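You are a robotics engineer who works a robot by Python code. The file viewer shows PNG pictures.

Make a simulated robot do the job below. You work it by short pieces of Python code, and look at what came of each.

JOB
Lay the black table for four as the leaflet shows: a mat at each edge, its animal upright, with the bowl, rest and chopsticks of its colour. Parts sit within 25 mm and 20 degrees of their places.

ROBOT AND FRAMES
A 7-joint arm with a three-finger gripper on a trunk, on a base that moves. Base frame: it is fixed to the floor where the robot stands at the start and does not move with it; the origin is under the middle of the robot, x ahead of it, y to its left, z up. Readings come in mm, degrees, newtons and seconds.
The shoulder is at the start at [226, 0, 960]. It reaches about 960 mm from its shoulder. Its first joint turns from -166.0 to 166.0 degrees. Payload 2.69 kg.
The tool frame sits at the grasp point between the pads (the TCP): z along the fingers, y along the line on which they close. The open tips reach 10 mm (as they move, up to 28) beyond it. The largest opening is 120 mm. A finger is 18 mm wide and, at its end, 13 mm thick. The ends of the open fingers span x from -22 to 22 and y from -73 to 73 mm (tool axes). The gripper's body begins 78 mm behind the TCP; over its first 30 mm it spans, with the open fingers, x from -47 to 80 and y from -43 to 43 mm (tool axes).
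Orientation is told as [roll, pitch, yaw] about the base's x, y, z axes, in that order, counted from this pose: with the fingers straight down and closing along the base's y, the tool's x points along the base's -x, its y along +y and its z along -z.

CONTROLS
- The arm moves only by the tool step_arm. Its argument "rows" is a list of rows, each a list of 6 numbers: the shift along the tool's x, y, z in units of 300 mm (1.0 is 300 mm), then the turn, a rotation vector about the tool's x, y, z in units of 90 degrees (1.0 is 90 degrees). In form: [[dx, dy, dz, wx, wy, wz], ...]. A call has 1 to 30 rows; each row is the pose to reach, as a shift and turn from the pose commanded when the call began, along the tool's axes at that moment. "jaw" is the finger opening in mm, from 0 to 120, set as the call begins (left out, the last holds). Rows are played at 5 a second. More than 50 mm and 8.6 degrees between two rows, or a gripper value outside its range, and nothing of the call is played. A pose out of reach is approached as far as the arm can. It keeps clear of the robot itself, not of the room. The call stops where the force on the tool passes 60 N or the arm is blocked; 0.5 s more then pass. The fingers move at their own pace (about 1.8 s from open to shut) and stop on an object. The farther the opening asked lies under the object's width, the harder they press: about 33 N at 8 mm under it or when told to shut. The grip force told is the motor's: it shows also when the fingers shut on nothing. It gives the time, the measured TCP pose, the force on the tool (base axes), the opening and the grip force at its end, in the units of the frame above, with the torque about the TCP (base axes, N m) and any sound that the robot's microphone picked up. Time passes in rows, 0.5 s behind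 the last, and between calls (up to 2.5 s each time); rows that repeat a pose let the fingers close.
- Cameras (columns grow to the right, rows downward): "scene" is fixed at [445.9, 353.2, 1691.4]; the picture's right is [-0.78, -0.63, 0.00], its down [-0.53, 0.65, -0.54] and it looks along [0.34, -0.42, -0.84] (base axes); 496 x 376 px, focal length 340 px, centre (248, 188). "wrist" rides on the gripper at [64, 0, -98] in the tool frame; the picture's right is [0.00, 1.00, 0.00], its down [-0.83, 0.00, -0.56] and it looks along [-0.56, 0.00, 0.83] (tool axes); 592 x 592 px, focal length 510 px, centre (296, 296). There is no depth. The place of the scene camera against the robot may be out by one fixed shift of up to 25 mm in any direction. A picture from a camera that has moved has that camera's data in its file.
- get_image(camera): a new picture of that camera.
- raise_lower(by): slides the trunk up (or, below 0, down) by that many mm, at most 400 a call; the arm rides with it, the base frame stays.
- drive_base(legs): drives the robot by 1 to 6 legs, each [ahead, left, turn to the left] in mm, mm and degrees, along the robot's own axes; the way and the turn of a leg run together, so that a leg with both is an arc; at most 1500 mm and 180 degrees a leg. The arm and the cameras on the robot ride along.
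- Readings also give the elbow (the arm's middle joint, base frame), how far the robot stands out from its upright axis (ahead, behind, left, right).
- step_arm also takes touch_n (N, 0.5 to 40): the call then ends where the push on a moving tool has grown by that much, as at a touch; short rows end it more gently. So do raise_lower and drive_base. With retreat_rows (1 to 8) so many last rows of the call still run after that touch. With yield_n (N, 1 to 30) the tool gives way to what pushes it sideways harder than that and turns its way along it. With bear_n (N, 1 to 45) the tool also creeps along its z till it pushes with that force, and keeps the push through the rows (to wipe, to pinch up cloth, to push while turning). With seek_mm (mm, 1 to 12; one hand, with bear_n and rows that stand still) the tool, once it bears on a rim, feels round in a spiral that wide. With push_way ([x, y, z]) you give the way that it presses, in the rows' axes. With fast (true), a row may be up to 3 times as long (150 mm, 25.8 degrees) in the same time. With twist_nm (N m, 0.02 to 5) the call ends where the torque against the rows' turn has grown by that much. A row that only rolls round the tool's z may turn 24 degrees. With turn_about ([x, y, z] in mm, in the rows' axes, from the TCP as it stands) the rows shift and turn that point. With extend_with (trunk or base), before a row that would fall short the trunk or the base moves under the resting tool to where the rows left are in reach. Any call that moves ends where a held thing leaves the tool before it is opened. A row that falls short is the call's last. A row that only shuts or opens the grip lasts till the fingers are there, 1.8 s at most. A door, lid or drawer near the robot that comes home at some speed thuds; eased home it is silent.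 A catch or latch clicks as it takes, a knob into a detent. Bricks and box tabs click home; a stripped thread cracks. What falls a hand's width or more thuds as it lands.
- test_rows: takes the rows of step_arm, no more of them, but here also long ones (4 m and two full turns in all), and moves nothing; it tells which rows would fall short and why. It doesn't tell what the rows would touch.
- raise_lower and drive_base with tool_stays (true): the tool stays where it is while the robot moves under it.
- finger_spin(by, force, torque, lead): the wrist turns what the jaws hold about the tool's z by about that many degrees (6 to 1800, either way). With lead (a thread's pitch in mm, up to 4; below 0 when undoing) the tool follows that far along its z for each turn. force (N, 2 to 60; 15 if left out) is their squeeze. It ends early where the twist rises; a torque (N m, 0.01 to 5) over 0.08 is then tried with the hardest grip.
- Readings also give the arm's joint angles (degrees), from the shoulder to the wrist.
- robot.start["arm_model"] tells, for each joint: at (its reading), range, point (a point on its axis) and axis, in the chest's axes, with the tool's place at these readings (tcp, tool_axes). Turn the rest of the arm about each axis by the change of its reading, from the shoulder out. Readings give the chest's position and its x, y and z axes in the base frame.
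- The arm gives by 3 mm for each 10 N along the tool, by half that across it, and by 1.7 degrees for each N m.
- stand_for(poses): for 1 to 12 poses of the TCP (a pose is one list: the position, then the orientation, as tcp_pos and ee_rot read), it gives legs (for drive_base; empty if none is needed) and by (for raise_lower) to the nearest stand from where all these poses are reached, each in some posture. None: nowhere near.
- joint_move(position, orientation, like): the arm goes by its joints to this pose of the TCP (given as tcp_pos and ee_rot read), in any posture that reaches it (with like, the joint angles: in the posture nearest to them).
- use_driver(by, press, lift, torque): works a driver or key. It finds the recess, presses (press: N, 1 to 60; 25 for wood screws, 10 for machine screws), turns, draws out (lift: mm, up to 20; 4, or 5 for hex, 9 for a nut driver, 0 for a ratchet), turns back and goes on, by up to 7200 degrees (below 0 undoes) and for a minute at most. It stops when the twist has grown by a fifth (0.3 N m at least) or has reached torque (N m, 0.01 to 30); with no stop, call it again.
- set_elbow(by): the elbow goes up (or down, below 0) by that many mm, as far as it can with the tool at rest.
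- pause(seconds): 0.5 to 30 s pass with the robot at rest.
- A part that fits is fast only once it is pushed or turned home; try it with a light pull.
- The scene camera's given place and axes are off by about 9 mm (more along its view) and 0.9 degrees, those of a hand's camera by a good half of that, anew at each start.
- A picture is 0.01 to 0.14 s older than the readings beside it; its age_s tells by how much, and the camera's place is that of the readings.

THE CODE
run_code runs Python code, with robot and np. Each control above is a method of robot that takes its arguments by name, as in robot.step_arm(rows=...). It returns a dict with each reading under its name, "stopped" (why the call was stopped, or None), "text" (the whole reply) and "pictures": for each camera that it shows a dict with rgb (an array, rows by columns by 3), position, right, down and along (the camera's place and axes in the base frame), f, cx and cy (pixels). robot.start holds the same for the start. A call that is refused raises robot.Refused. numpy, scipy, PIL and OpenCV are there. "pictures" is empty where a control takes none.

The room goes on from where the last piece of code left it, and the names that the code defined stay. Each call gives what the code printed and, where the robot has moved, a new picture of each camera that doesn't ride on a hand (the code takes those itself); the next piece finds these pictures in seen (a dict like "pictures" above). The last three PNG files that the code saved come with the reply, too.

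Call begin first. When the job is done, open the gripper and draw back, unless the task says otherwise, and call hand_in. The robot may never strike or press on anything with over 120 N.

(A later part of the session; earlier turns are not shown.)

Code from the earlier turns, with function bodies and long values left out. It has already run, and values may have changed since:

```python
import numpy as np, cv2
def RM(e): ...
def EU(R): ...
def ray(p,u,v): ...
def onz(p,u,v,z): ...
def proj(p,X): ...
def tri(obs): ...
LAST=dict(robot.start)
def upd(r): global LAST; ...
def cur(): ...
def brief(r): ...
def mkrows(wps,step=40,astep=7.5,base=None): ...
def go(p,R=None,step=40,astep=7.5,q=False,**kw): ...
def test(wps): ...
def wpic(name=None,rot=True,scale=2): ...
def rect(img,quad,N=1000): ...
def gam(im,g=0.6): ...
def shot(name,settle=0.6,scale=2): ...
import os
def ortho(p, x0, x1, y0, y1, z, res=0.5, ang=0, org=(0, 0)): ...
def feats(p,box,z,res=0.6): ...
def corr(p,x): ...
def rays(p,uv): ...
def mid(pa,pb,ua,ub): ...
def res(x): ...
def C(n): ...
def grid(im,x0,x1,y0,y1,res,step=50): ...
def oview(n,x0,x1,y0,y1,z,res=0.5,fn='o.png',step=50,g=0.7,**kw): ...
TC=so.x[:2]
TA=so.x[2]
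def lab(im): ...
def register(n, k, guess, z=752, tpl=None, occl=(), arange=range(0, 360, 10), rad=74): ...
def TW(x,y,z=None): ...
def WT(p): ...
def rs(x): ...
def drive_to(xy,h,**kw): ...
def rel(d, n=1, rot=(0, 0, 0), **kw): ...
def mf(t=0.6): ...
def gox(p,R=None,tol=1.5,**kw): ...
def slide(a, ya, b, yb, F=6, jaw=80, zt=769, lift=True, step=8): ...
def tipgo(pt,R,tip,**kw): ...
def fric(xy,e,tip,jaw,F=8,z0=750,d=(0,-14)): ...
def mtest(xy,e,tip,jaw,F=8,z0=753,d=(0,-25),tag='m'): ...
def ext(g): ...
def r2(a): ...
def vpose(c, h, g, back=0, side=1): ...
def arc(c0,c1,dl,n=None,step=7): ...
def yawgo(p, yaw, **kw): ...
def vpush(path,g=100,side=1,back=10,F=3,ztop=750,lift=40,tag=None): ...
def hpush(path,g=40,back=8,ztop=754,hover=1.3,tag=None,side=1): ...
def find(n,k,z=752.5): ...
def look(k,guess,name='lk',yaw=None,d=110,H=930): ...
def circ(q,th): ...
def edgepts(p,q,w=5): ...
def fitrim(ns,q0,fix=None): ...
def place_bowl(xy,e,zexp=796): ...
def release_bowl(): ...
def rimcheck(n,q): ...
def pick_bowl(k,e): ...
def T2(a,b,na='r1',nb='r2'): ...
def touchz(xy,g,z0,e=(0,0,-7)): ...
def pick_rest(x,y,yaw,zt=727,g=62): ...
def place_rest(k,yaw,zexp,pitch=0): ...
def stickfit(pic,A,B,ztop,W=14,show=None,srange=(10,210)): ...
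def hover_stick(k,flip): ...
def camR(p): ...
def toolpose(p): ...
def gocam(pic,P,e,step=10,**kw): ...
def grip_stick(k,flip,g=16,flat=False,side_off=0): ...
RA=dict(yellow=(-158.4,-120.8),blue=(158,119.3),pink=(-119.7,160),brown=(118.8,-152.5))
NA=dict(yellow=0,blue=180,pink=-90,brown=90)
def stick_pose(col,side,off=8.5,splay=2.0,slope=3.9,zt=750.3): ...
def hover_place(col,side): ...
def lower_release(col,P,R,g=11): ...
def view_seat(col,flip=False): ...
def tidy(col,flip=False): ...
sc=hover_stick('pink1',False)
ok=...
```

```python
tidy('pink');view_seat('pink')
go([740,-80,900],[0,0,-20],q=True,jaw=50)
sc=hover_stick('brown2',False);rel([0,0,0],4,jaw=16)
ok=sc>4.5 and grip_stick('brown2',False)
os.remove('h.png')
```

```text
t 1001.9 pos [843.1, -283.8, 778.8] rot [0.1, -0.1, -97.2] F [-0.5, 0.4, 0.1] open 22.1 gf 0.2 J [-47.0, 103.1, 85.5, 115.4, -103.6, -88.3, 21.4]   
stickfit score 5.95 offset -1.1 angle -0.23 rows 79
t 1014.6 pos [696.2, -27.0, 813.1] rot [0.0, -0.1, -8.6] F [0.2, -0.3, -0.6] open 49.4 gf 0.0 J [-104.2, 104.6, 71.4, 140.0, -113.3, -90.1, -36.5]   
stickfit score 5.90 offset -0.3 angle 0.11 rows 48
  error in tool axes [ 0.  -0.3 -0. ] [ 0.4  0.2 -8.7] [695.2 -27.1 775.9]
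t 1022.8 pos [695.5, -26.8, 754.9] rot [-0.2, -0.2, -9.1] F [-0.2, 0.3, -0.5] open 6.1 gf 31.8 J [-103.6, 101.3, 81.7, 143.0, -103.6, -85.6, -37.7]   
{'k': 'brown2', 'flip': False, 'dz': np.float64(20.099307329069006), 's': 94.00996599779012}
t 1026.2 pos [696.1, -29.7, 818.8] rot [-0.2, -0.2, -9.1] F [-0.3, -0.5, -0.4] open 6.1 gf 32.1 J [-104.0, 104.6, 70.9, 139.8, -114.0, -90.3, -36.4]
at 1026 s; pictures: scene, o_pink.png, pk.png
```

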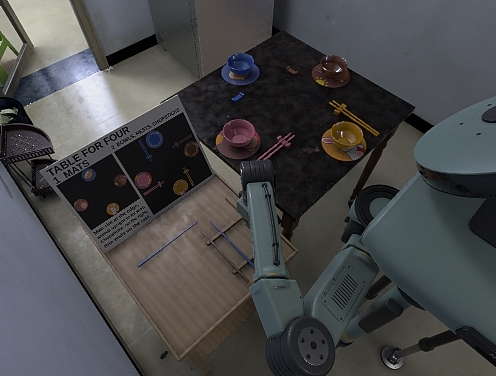

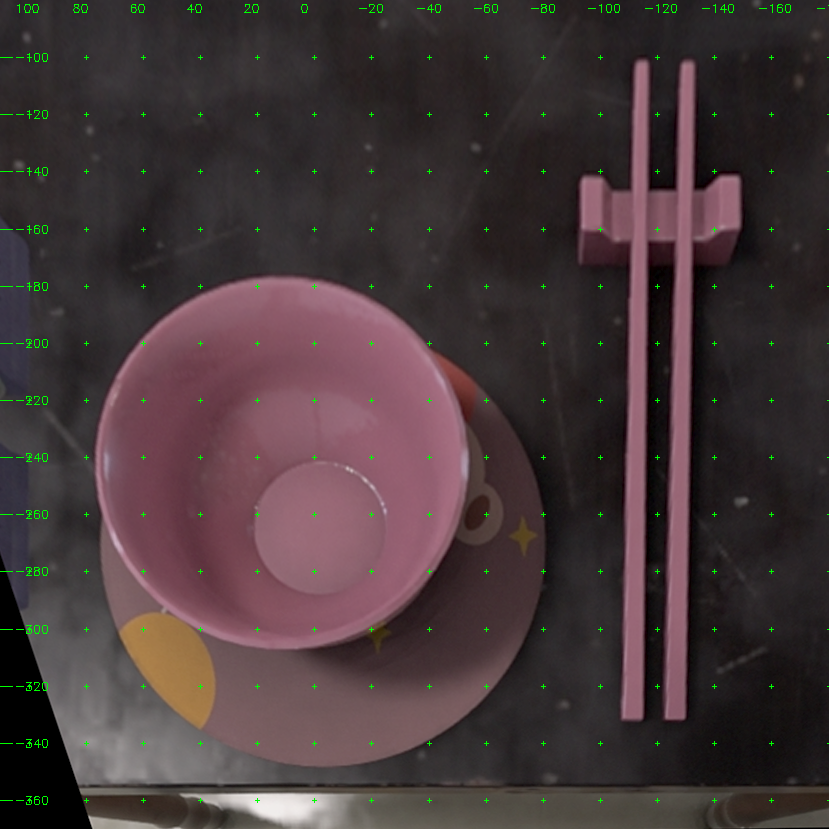

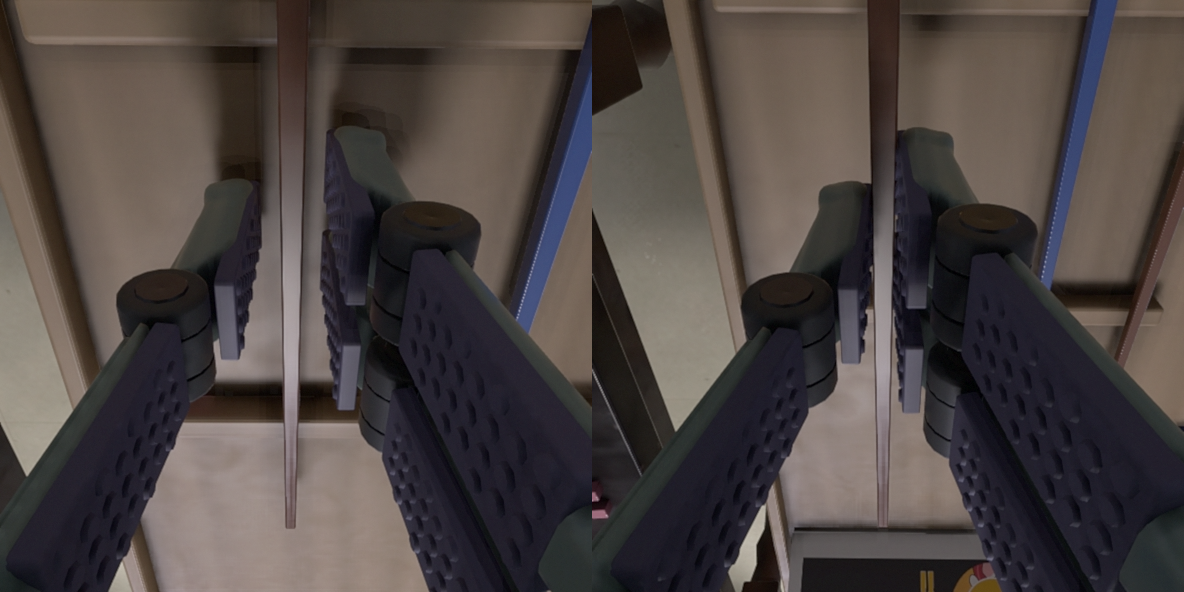

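```python
go([800,-130,885],[0,0,0],q=True,step=30)
drive_to(TW(-688,-120),TA)
P,R=stick_pose('brown',-1)
t=test([(np.array([P[0],P[1],875]),[0,0,EU(R)[2]]),(P,R)])
if 'every row' in t['text']:
    P,R=hover_place('brown',-1)
    ok=lower_release('brown',P,R)
```

```text
t 1031.8 pos [828.8, -598.5, 883.4] rot [0.1, 0.2, -0.1] F [0.8, -0.2, 0.1] open 6.1 gf 31.9 J [-75.1, 110.9, 70.4, 120.8, -118.0, -95.1, -57.5]   
base [231.9, -584.9, -6.9] table frame [-687.8 -126. ] out [646.0, 306.0, 387.0, 306.0]
every row is in reach
err [-0.2 -0.9  0.1] [ 0.1 -0.3 -0.1]
err [ 0.1  0.6 -1.9] [0.1 0.4 0.4]
t 1039.0 pos [1030.1, -798.0, 792.4] rot [0.0, -3.5, 85.3] F [0.1, 0.8, -0.2] open 6.1 gf 31.5 J [-25.2, 106.3, 96.5, 74.9, -105.3, -91.0, -140.9]   
touch True vs plan [ 1.1  0.2 -0.2] [ 0.05 -0.34  0.26] [0.01, 0.0, 0.01]
at 1050 s; pictures: scene, hp.png, o.png, pl.png
```

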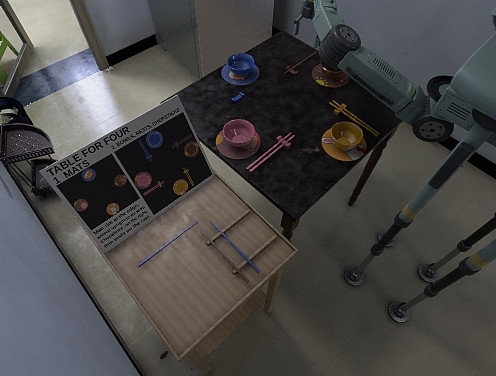

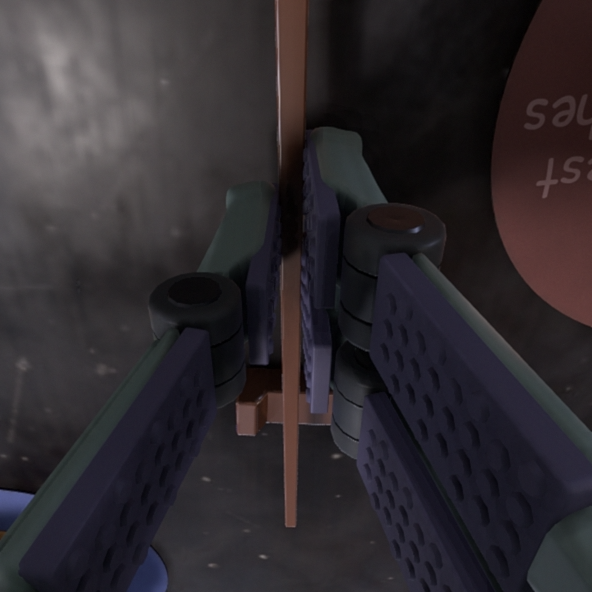

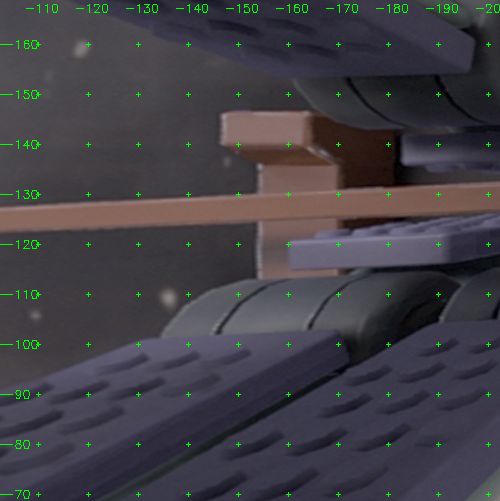

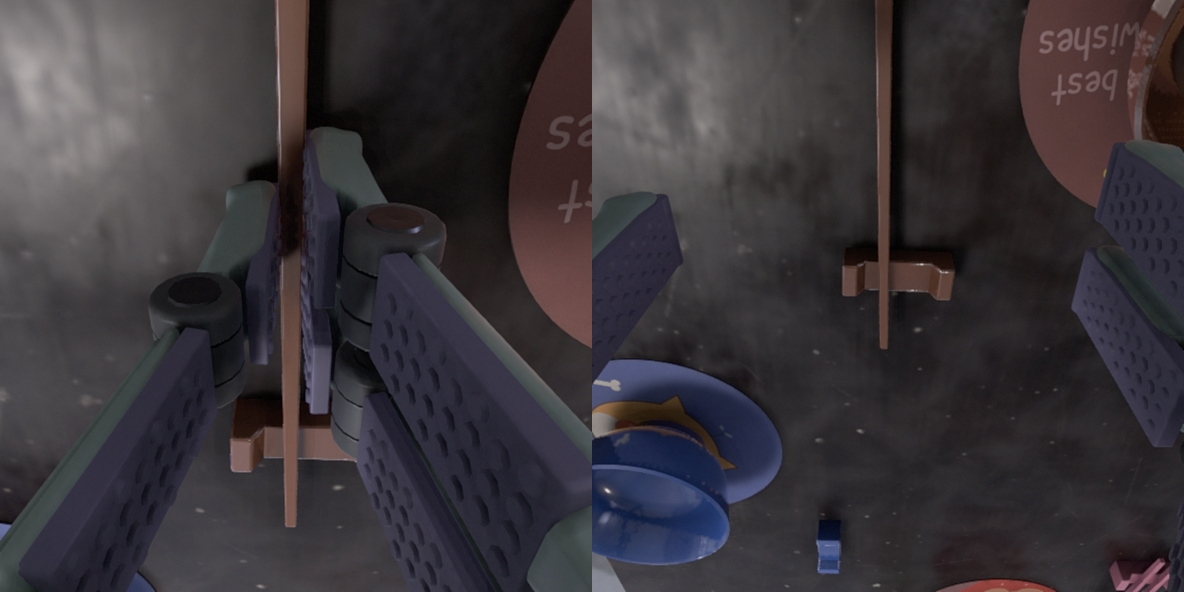

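```python
RA['brown']=(119.3,-153.5)
go(TW(-100,-120,900),[0,0,0],q=True,jaw=50)
drive_to([195,-80],-7)
sc=hover_stick('brown1',False);rel([0,0,0],4,jaw=16)
ok=sc>4.5 and grip_stick('brown1',False)
os.remove('h.png')
if ok:
    go([800,-100,885],[0,0,0],q=True,step=30)
    drive_to(TW(-688,-120),TA)
    P,R=hover_place('brown',+1)
    ok=lower_release('brown',P,R,g=10);os.remove('o.png')
```

```text
t 1057.7 pos [782.0, -147.8, 899.7] rot [0.2, -0.3, 0.0] F [0.9, 0.2, -0.7] open 49.3 gf 0.0 J [-64.9, 105.2, 64.6, 121.2, -116.4, -102.6, -69.6]   
base [194.1, -77.5, -7.0] table frame [-787.6  373. ] out [637.0, 306.0, 363.0, 306.0]
stickfit score 6.31 offset -0.6 angle -0.34 rows 80
t 1062.9 pos [708.9, 77.9, 811.7] rot [-0.3, -0.3, -9.0] F [0.3, -0.4, 0.4] open 49.3 gf 0.0 J [-107.7, 100.7, 74.1, 131.3, -108.7, -94.2, -23.8]   
stickfit score 6.15 offset 0.3 angle 0.11 rows 48
  error in tool axes [-0.6  1.3 -0. ] [-0.1  0.1 -9. ] [710.6  76.2 774.1]
stickfit score 6.11 offset -1.3 angle -0.23 rows 48
  error in tool axes [ 0.2 -0.7 -0. ] [ 0.1 -0.1 -8.8] [711.5  76.8 775.7]
t 1072.7 pos [709.8, 77.7, 755.8] rot [0.0, -0.1, -9.1] F [-0.2, 0.4, 0.1] open 6.0 gf 32.0 J [-107.1, 97.0, 82.8, 134.1, -99.9, -90.3, -25.3]   
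{'k': 'brown1', 'flip': False, 'dz': np.float64(21.542546321537543), 's': 94.09136440731804}
t 1076.1 pos [709.5, 76.2, 817.7] rot [0.0, -0.1, -9.1] F [-0.2, -1.0, -0.2] open 6.0 gf 32.3 J [-107.2, 101.3, 73.2, 131.1, -109.5, -94.9, -24.3]   
t 1082.3 pos [837.8, -601.9, 883.7] rot [0.4, 0.1, -0.7] F [-0.1, 0.1, 0.5] open 6.0 gf 32.3 J [-72.8, 110.4, 70.8, 119.4, -117.1, -96.0, -58.2]   
base [234.0, -573.3, -7.7] table frame [-687.1 -114.2] out [654.0, 306.0, 383.0, 306.0]
err [ 0.4  1.3 -1. ] [-0.2 -0.2 -0. ]
err [-0.8 -0.9  1.2] [-0.2 -0.1  0. ]
t 1090.0 pos [1006.1, -793.5, 794.1] rot [0.2, -3.6, 80.8] F [0.4, -1.0, -0.6] open 6.0 gf 32.1 J [-28.2, 106.9, 95.1, 81.4, -105.4, -90.6, -140.5]   
touch True vs plan [ 0.6  0.1 -2.7] [0.28 0.4  0.68] [0.07, -0.01, 0.02]
at 1101 s; pictures: scene, pk.png, hp.png, pl.png
```

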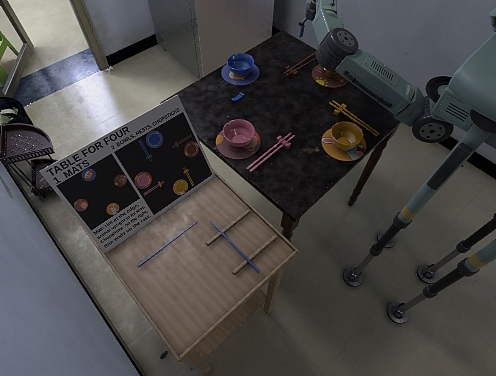

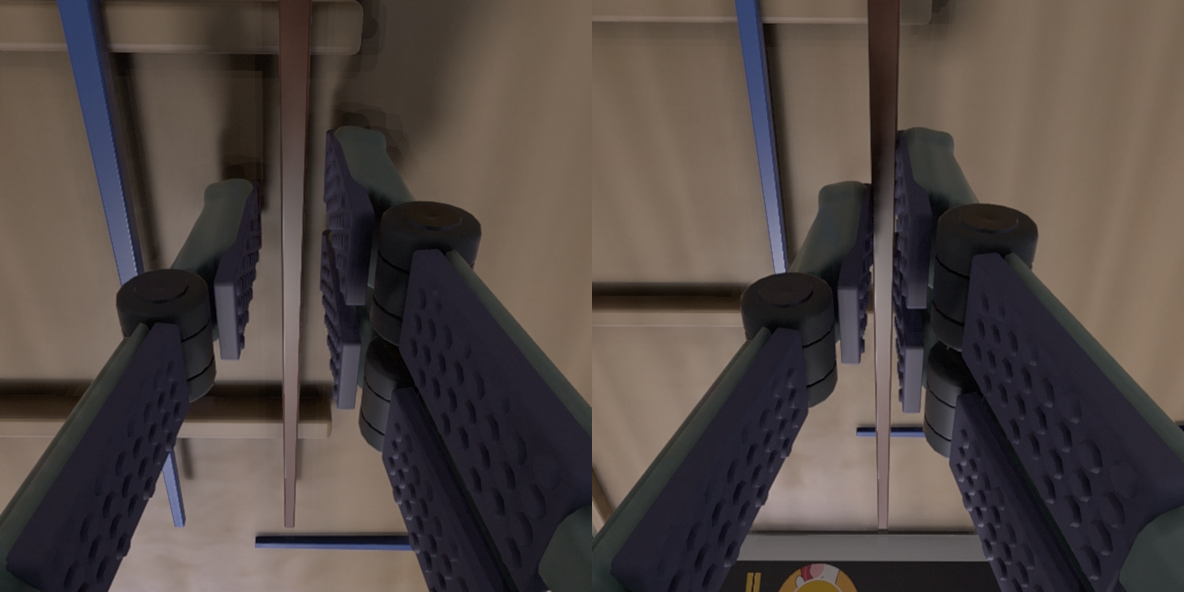

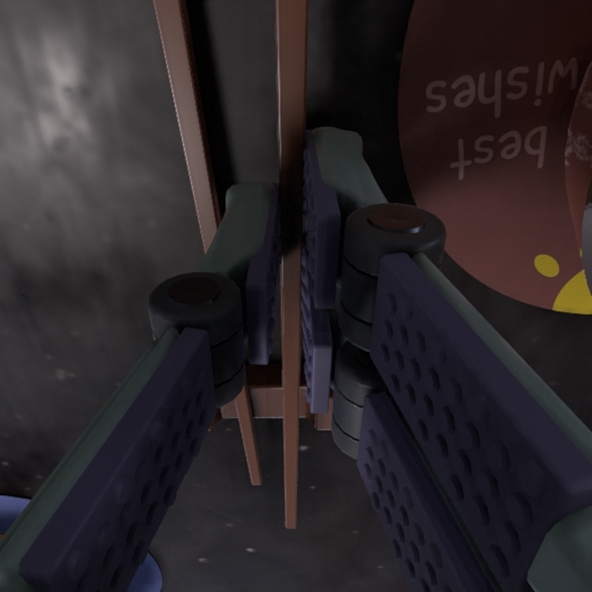

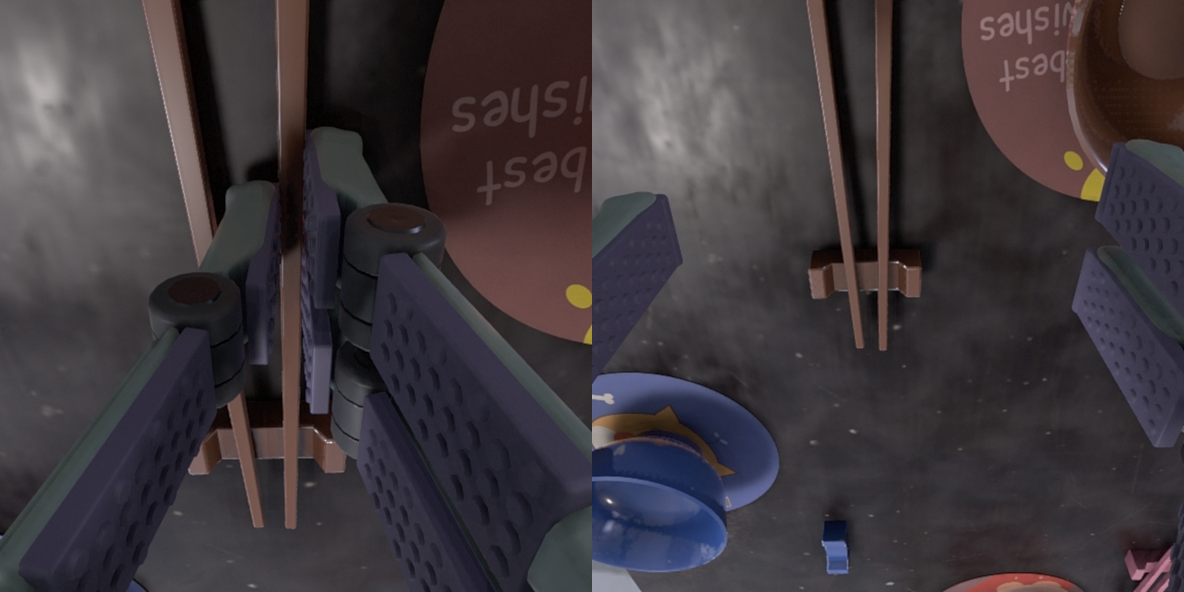

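```python
tidy('brown');view_seat('brown')
go(TW(-100,-120,920),[0,0,0],q=True,jaw=50)
drive_to([195,-80],-7)
SG=110.
sc=hover_stick('blue1',False);rel([0,0,0],4,jaw=16)
ok=sc>4.5 and grip_stick('blue1',False)
os.remove('h.png')
if ok:
    go([820,-100,885],[0,0,-90],q=True,step=30)
    drive_to(TW(-682,90),TA)
    go(TW(-50,90,880),[0,0,-150],q=True)
    P,R=stick_pose('blue',+1)
    t=test([(np.array([P[0],P[1],875]),[0,0,EU(R)[2]]),(P+[0,0,45],R),(P,R)])
```

```text
t 1107.9 pos [1017.4, -805.0, 777.5] rot [0.4, 0.2, 83.0] F [-0.1, -0.6, 0.2] open 23.0 gf 0.0 J [-27.6, 103.6, 94.2, 79.0, -104.4, -88.7, -141.0]   
t 1120.3 pos [770.1, -161.1, 923.9] rot [0.1, -0.3, 0.2] F [-0.7, 0.3, 0.4] open 50.3 gf 0.1 J [-64.1, 106.7, 61.5, 119.1, -119.2, -104.9, -70.5]   
base [192.1, -93.4, -6.7] table frame [-787.6  356.9] out [633.0, 306.0, 358.0, 306.0]
stickfit score 6.85 offset -2.9 angle -0.11 rows 71
t 1124.9 pos [719.8, 34.1, 814.9] rot [0.0, -0.1, -8.6] F [0.5, -0.7, -0.5] open 50.3 gf 0.0 J [-100.5, 98.8, 72.6, 131.1, -108.1, -96.9, -31.4]   
stickfit score 6.93 offset 1.0 angle 0.11 rows 49
  error in tool axes [-2.1  0.9  0. ] [-0.  -0.  -8.9] [717.6  31.7 775.7]
stickfit score 6.91 offset 0.2 angle 0.00 rows 48
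  error in tool axes [ 0.2 -1.   0. ] [-0.1 -0.1 -8.7] [720.2  33.4 776.4]
stickfit score 6.92 offset 0.3 angle 0.11 rows 48
  error in tool axes [ 0.5 -0.5  0. ] [-0.1 -0.  -8.7] [720.5  33.1 776.3]
t 1135.3 pos [720.5, 32.2, 756.4] rot [0.1, -0.2, -8.8] F [-0.5, 0.3, 0.0] open 5.6 gf 31.7 J [-100.6, 93.9, 81.9, 134.3, -98.5, -93.0, -32.5]   
{'k': 'blue1', 'flip': False, 'dz': np.float64(22.459402863415676), 's': 110.34610927848462}
t 1138.8 pos [719.5, 31.8, 817.9] rot [0.1, -0.2, -8.8] F [-1.2, 0.7, 0.4] open 5.6 gf 31.8 J [-100.2, 97.6, 73.3, 131.8, -106.8, -97.1, -32.0]   
t 1144.2 pos [890.0, -378.4, 886.3] rot [-0.2, 0.2, -90.5] F [0.2, 1.0, 0.1] open 5.6 gf 31.8 J [-69.7, 104.3, 70.3, 114.9, -111.8, -101.3, 33.5]   
base [258.6, -365.8, -7.4] table frame [-688.2   94.8] out [680.0, 306.0, 384.0, 306.0]
every row is in reach
at 1146 s; pictures: scene, o_brown.png, pk.png
```

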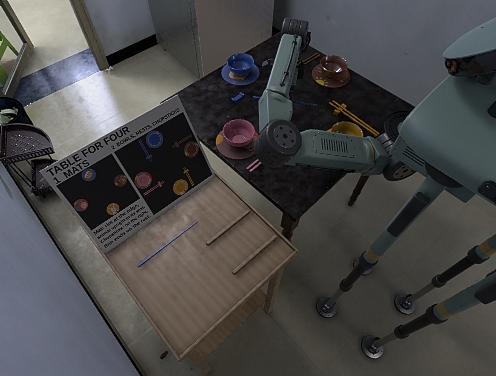

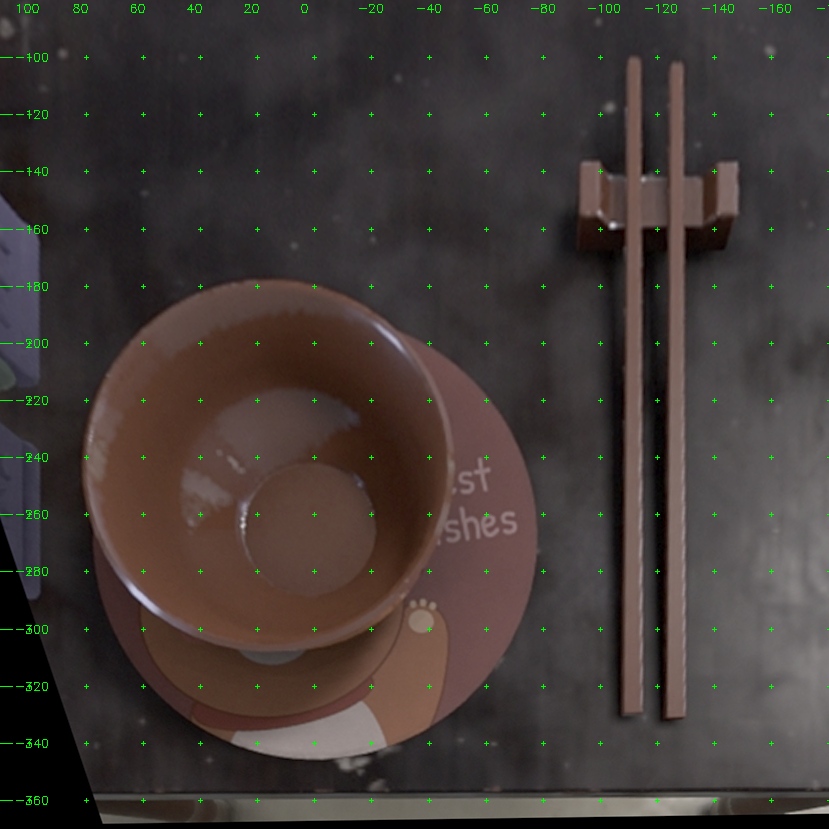

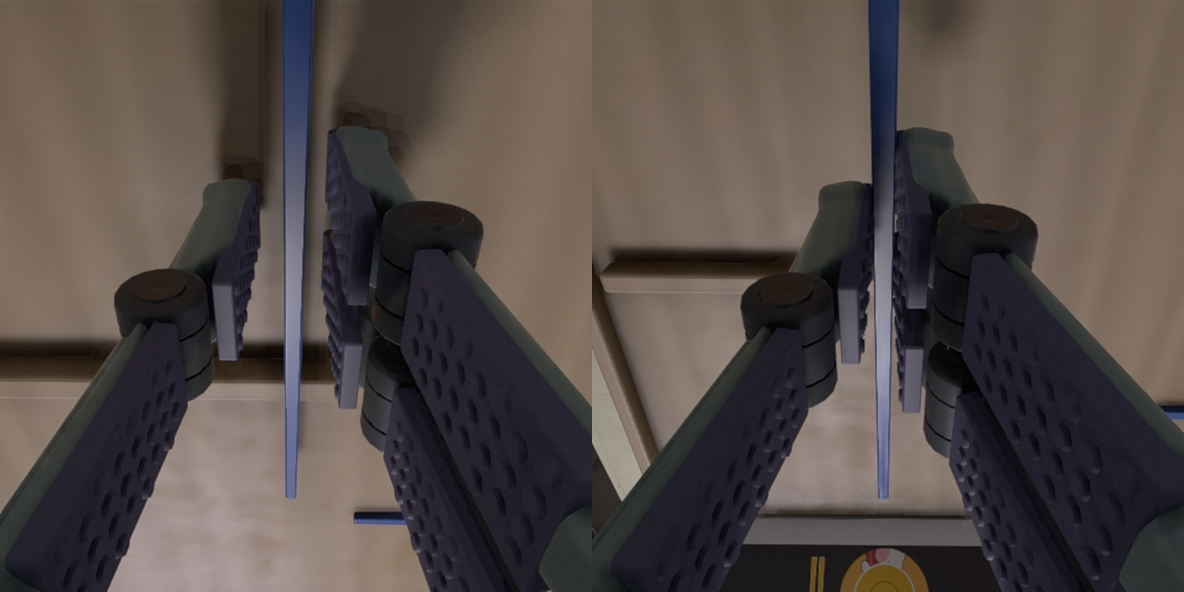

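```python
P,R=hover_place('blue',+1)
ok=lower_release('blue',P,R);os.remove('o.png');os.remove('hp.png')
if ok:
    go(TW(-50,90,900),[0,0,-110],q=True,jaw=50);go(TW(-120,90,900),[0,0,-10],q=True)
    drive_to([200,-20],-7)
    go([800,140,880],[0,0,40],q=True)
    sc=hover_stick('blue2',True);rel([0,0,0],4,jaw=14)
    ok=sc>4.5 and grip_stick('blue2',True,g=14,flat=True)
```

```text
err [-0.8  1.5 -0.5] [-0.1 -0.3  0.1]
err [ 0.8 -0.2  1.3] [-0.1 -0.1 -0. ]
t 1153.9 pos [1162.7, -465.3, 797.7] rot [0.0, -4.1, 171.0] F [0.2, -0.3, -0.5] open 5.6 gf 32.1 J [-19.4, 97.2, 87.1, 36.2, -93.0, -101.4, 164.5]   
touch True vs plan [ 1.5  1.6 -2.2] [ 0.37 -0.21 -0.11] [0.01, 0.03, -0.02]
t 1174.3 pos [763.1, -94.1, 900.5] rot [0.0, 0.1, -10.0] F [0.5, 0.3, 0.2] open 50.1 gf 0.0 J [-68.9, 112.1, 66.4, 124.5, -121.6, -95.4, -59.0]   
base [197.0, -17.6, -7.3] table frame [-792.   432.8] out [619.0, 306.0, 364.0, 306.0]
stickfit score 6.93 offset 1.0 angle 0.57 rows 72
t 1180.9 pos [881.8, 147.1, 800.9] rot [0.2, 0.3, 81.5] F [0.2, -0.7, 0.1] open 50.1 gf 0.0 J [-82.5, 105.3, 87.4, 102.1, -105.7, -89.4, -108.5]   
stickfit score 6.93 offset -0.6 angle 0.11 rows 48
  error in tool axes [ 1.   0.3 -0. ] [-0.2 -0.2 81.5] [883.2 147.6 765.3]
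tips at 724.0 True [0.24 0.05 0.11]
t 1191.4 pos [881.1, 146.0, 746.1] rot [-0.1, -0.2, 81.8] F [0.8, 0.7, 0.8] open 5.9 gf 31.5 J [-82.2, 101.1, 92.2, 104.4, -100.1, -85.1, -110.6]   
{'k': 'blue2', 'flip': True, 'dz': np.float64(23.551546509692912), 's': 110.78710085958728}
t 1195.0 pos [882.3, 145.2, 808.7] rot [-0.1, -0.2, 81.8] F [-0.3, 0.5, -0.4] open 5.9 gf 32.0 J [-82.4, 105.2, 86.6, 102.3, -105.4, -89.9, -109.5]
at 1195 s; pictures: scene, pl.png, h.png, pk.png
```

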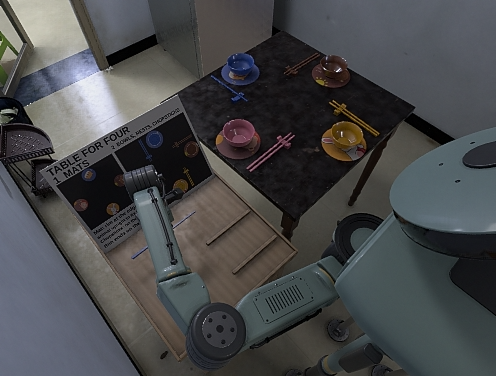

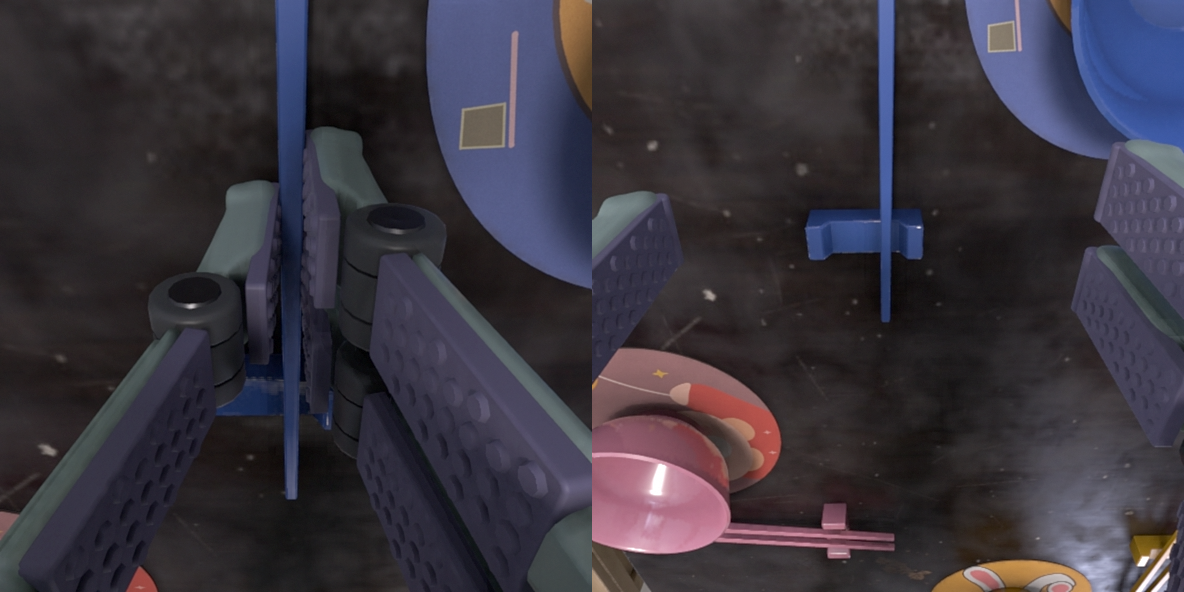

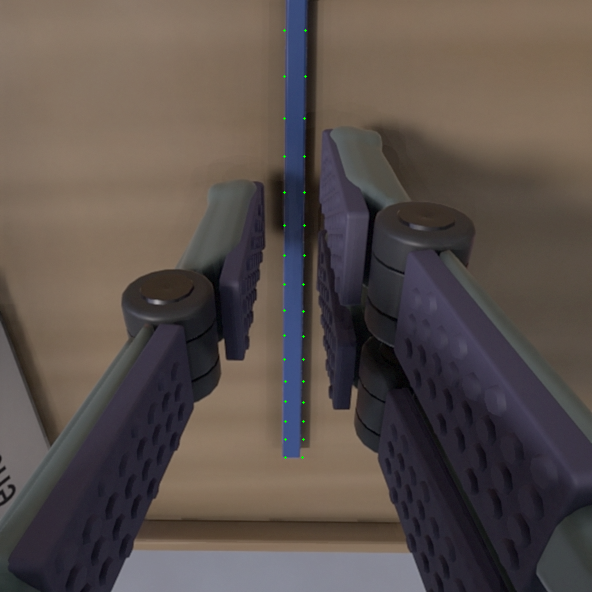

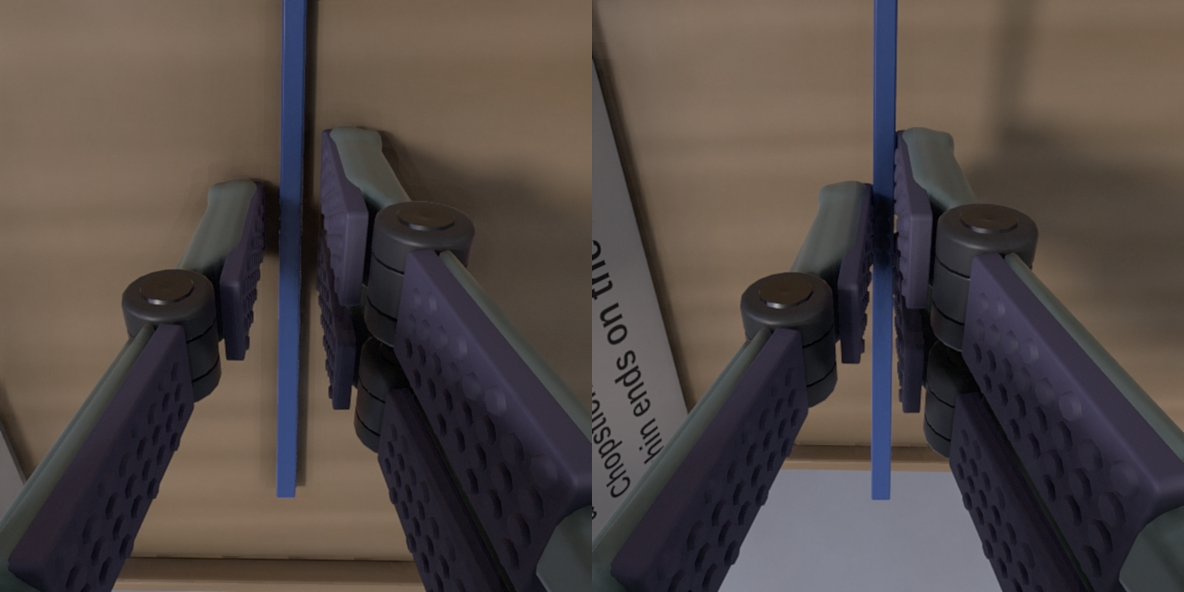

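```python
go([800,60,880],[0,0,60],q=True,step=30);go([800,-30,885],[0,0,-7],q=True,step=30)
drive_to(TW(-680,90),TA)
P,R=stick_pose('blue',-1)
t=test([(np.array([P[0],P[1],875]),[0,0,EU(R)[2]]),(P+[0,0,45],R),(P,R)])
if 'every row' in t['text']:
    P,R=hover_place('blue',-1)
    ok=lower_release('blue',P,R,g=10);os.remove('o.png')
    test([(TW(249,119.3,838),[0,0,TA]),(TW(249,119.3,778),[0,0,TA])])
```

```text
t 1202.0 pos [873.3, -380.5, 884.3] rot [0.1, 0.2, -6.2] F [-0.5, 0.4, 0.3] open 5.9 gf 31.9 J [-73.0, 104.6, 68.5, 120.4, -113.8, -100.5, -52.9]   
base [271.9, -370.0, -7.0] table frame [-674.4   92.2] out [650.0, 306.0, 391.0, 306.0]
every row is in reach
err [ 0.  -1.3 -0.5] [-0.2  0.3 -0.1]
err [-1.7  1.9  0.5] [ 0.1 -0.1  0.1]
t 1210.5 pos [1166.9, -443.3, 798.2] rot [0.1, 3.8, -5.2] F [-0.8, -0.7, -0.2] open 5.9 gf 32.1 J [-25.2, 98.7, 90.2, 44.3, -97.5, -99.6, -21.4]   
touch True vs plan [2.2 1.1 0.5] [-0.09 -0.02  0.01] [0.02, -0.01, -0.02]
every row is in reach
at 1221 s; pictures: scene, hp.png, pl.png
```

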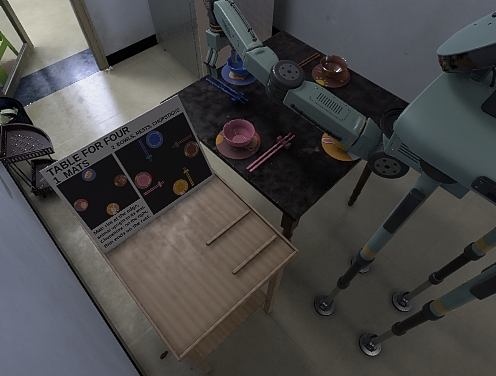

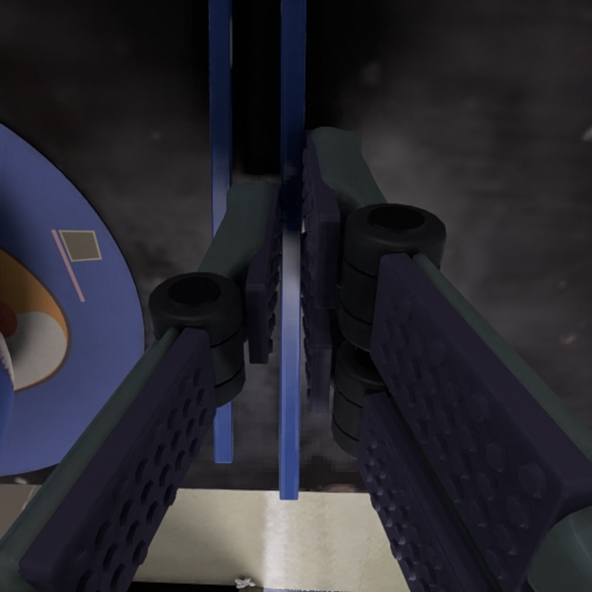

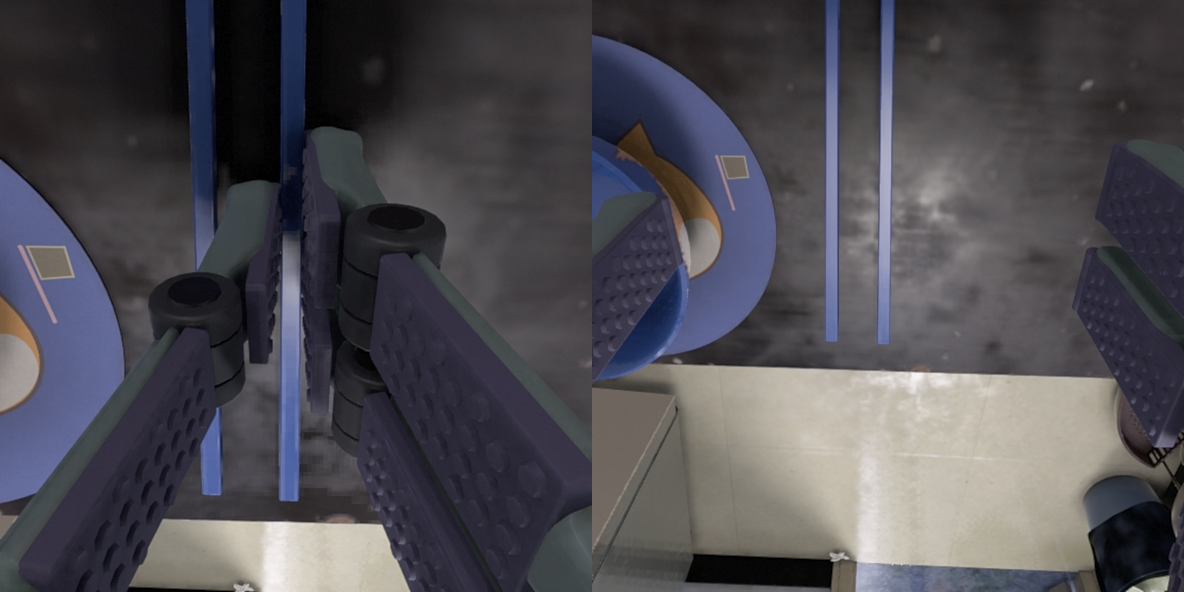

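```python
tidy('blue',True);view_seat('blue',True)
go(TW(-150,40,1050),[0,0,TA],q=True)
drive_to(TW(-800,0),TA)
go(TW(-330,0,1120),[0,-8,TA]);shot('fin')
oview('fin',-400,400,-400,400,756,0.7,step=100,ang=TA,org=TC)
```

```text
t 1229.0 pos [1191.2, -457.6, 778.4] rot [-0.2, 0.0, -7.0] F [0.7, -0.1, -0.1] open 22.8 gf 0.1 J [-21.8, 96.4, 89.2, 39.4, -93.8, -95.4, -17.8]   
t 1238.3 pos [648.2, -567.9, 1050.7] rot [-0.1, 0.0, -6.7] F [0.5, -0.3, -0.6] open 119.6 gf 0.0 J [-59.9, 120.0, 48.7, 111.4, -136.1, -110.3, -71.8]   
base [131.8, -450.7, -6.7] table frame [-803.6   -5.1] out [572.0, 306.0, 310.0, 306.0]
t 1239.3 pos [616.3, -520.6, 1099.3] rot [-0.1, -5.5, -6.9] F [0.4, 0.0, 0.1] open 119.6 gf 0.1 J [-69.3, 120.8, 36.7, 111.1, -138.9, -115.4, -69.2]
at 1240 s; pictures: scene, o_blue.png, fin.png, o.png
```

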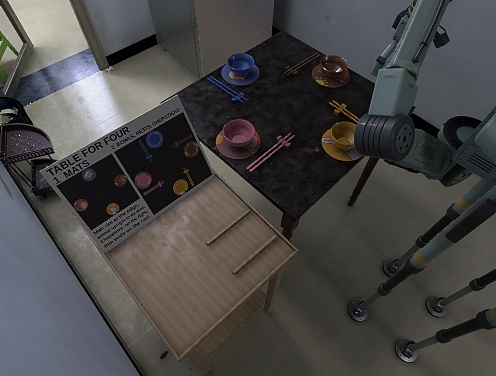

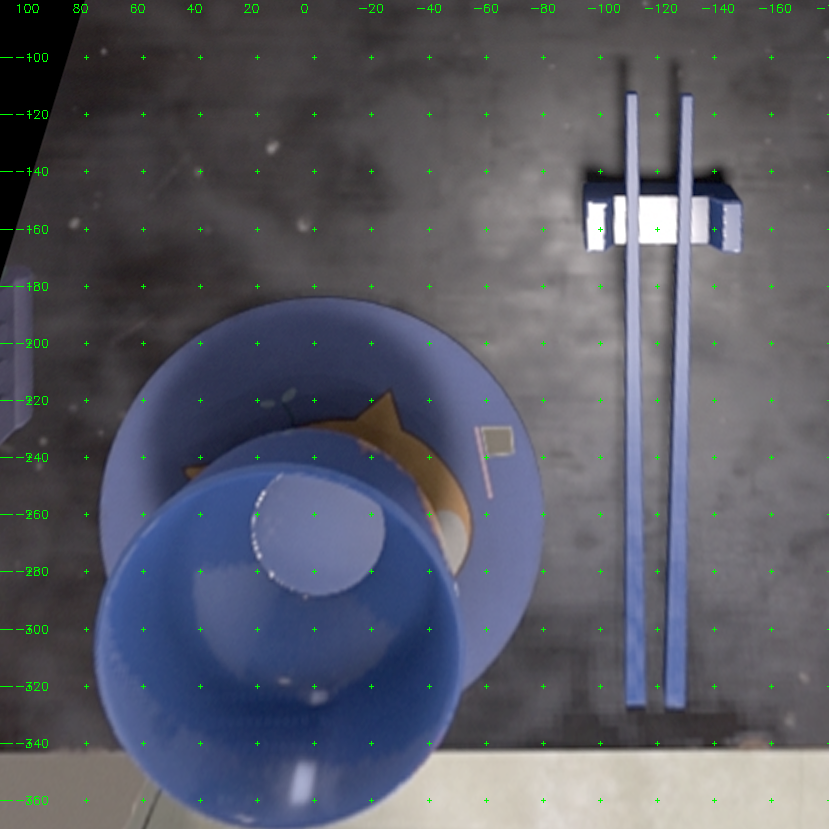

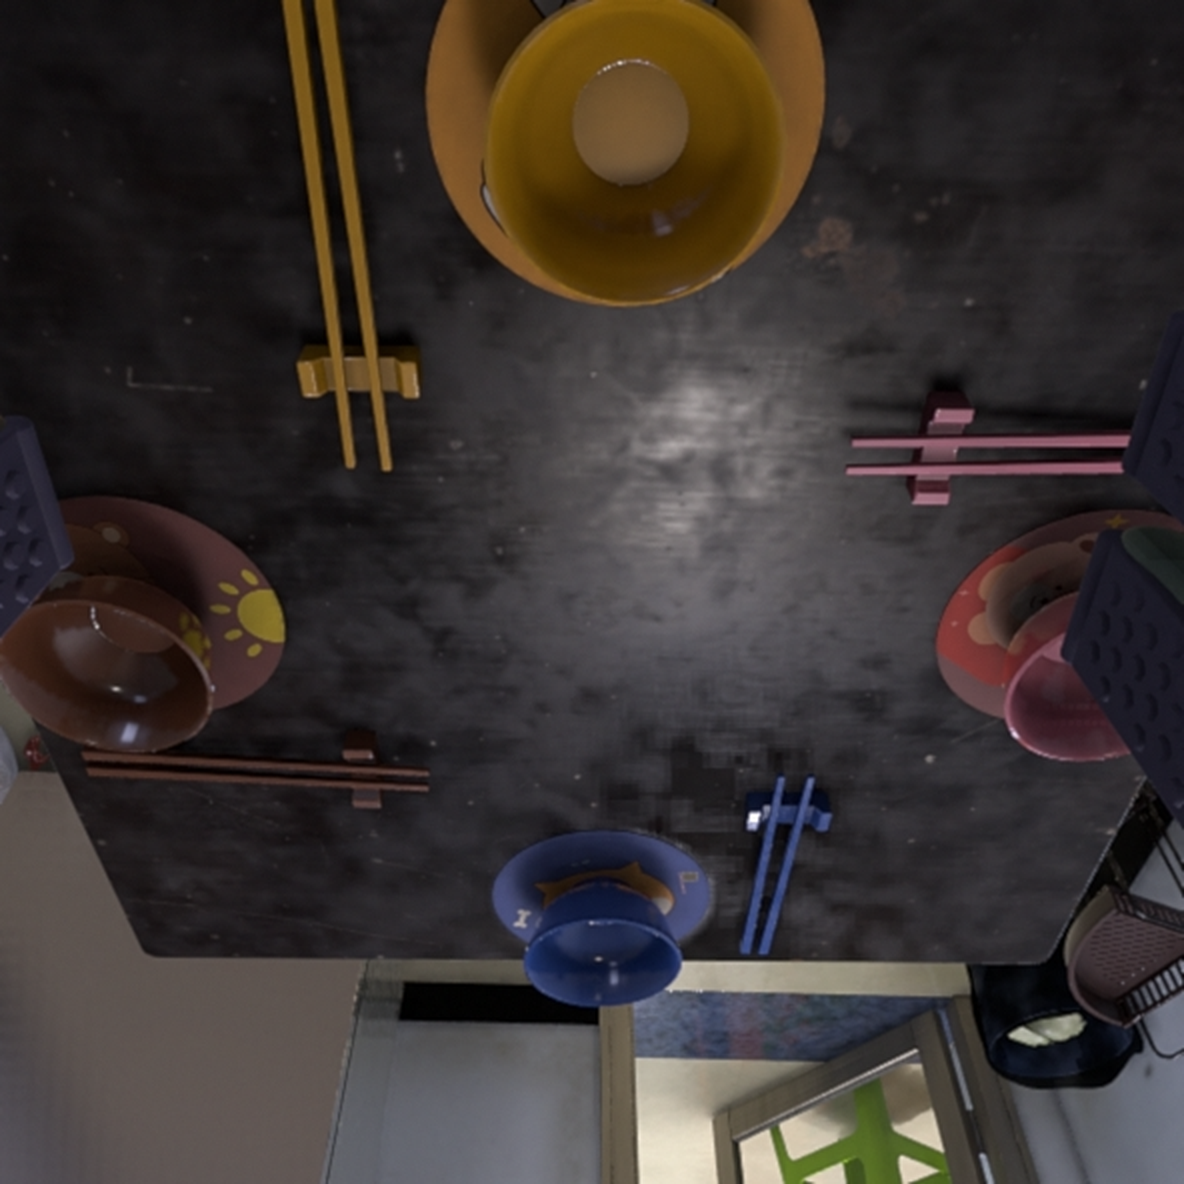

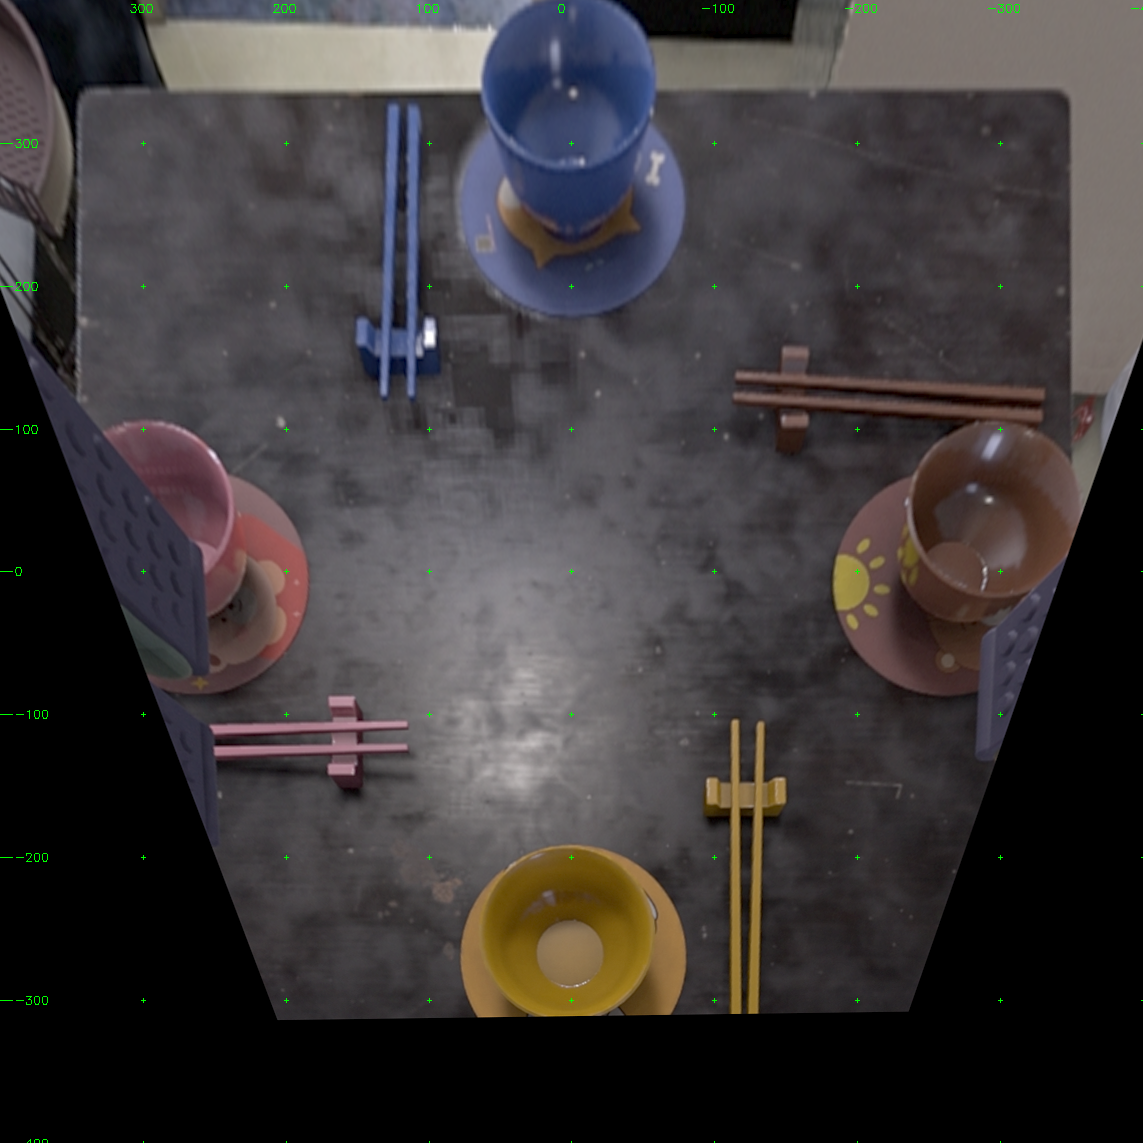

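Request:
hand_in()

```text
Handed in.
```

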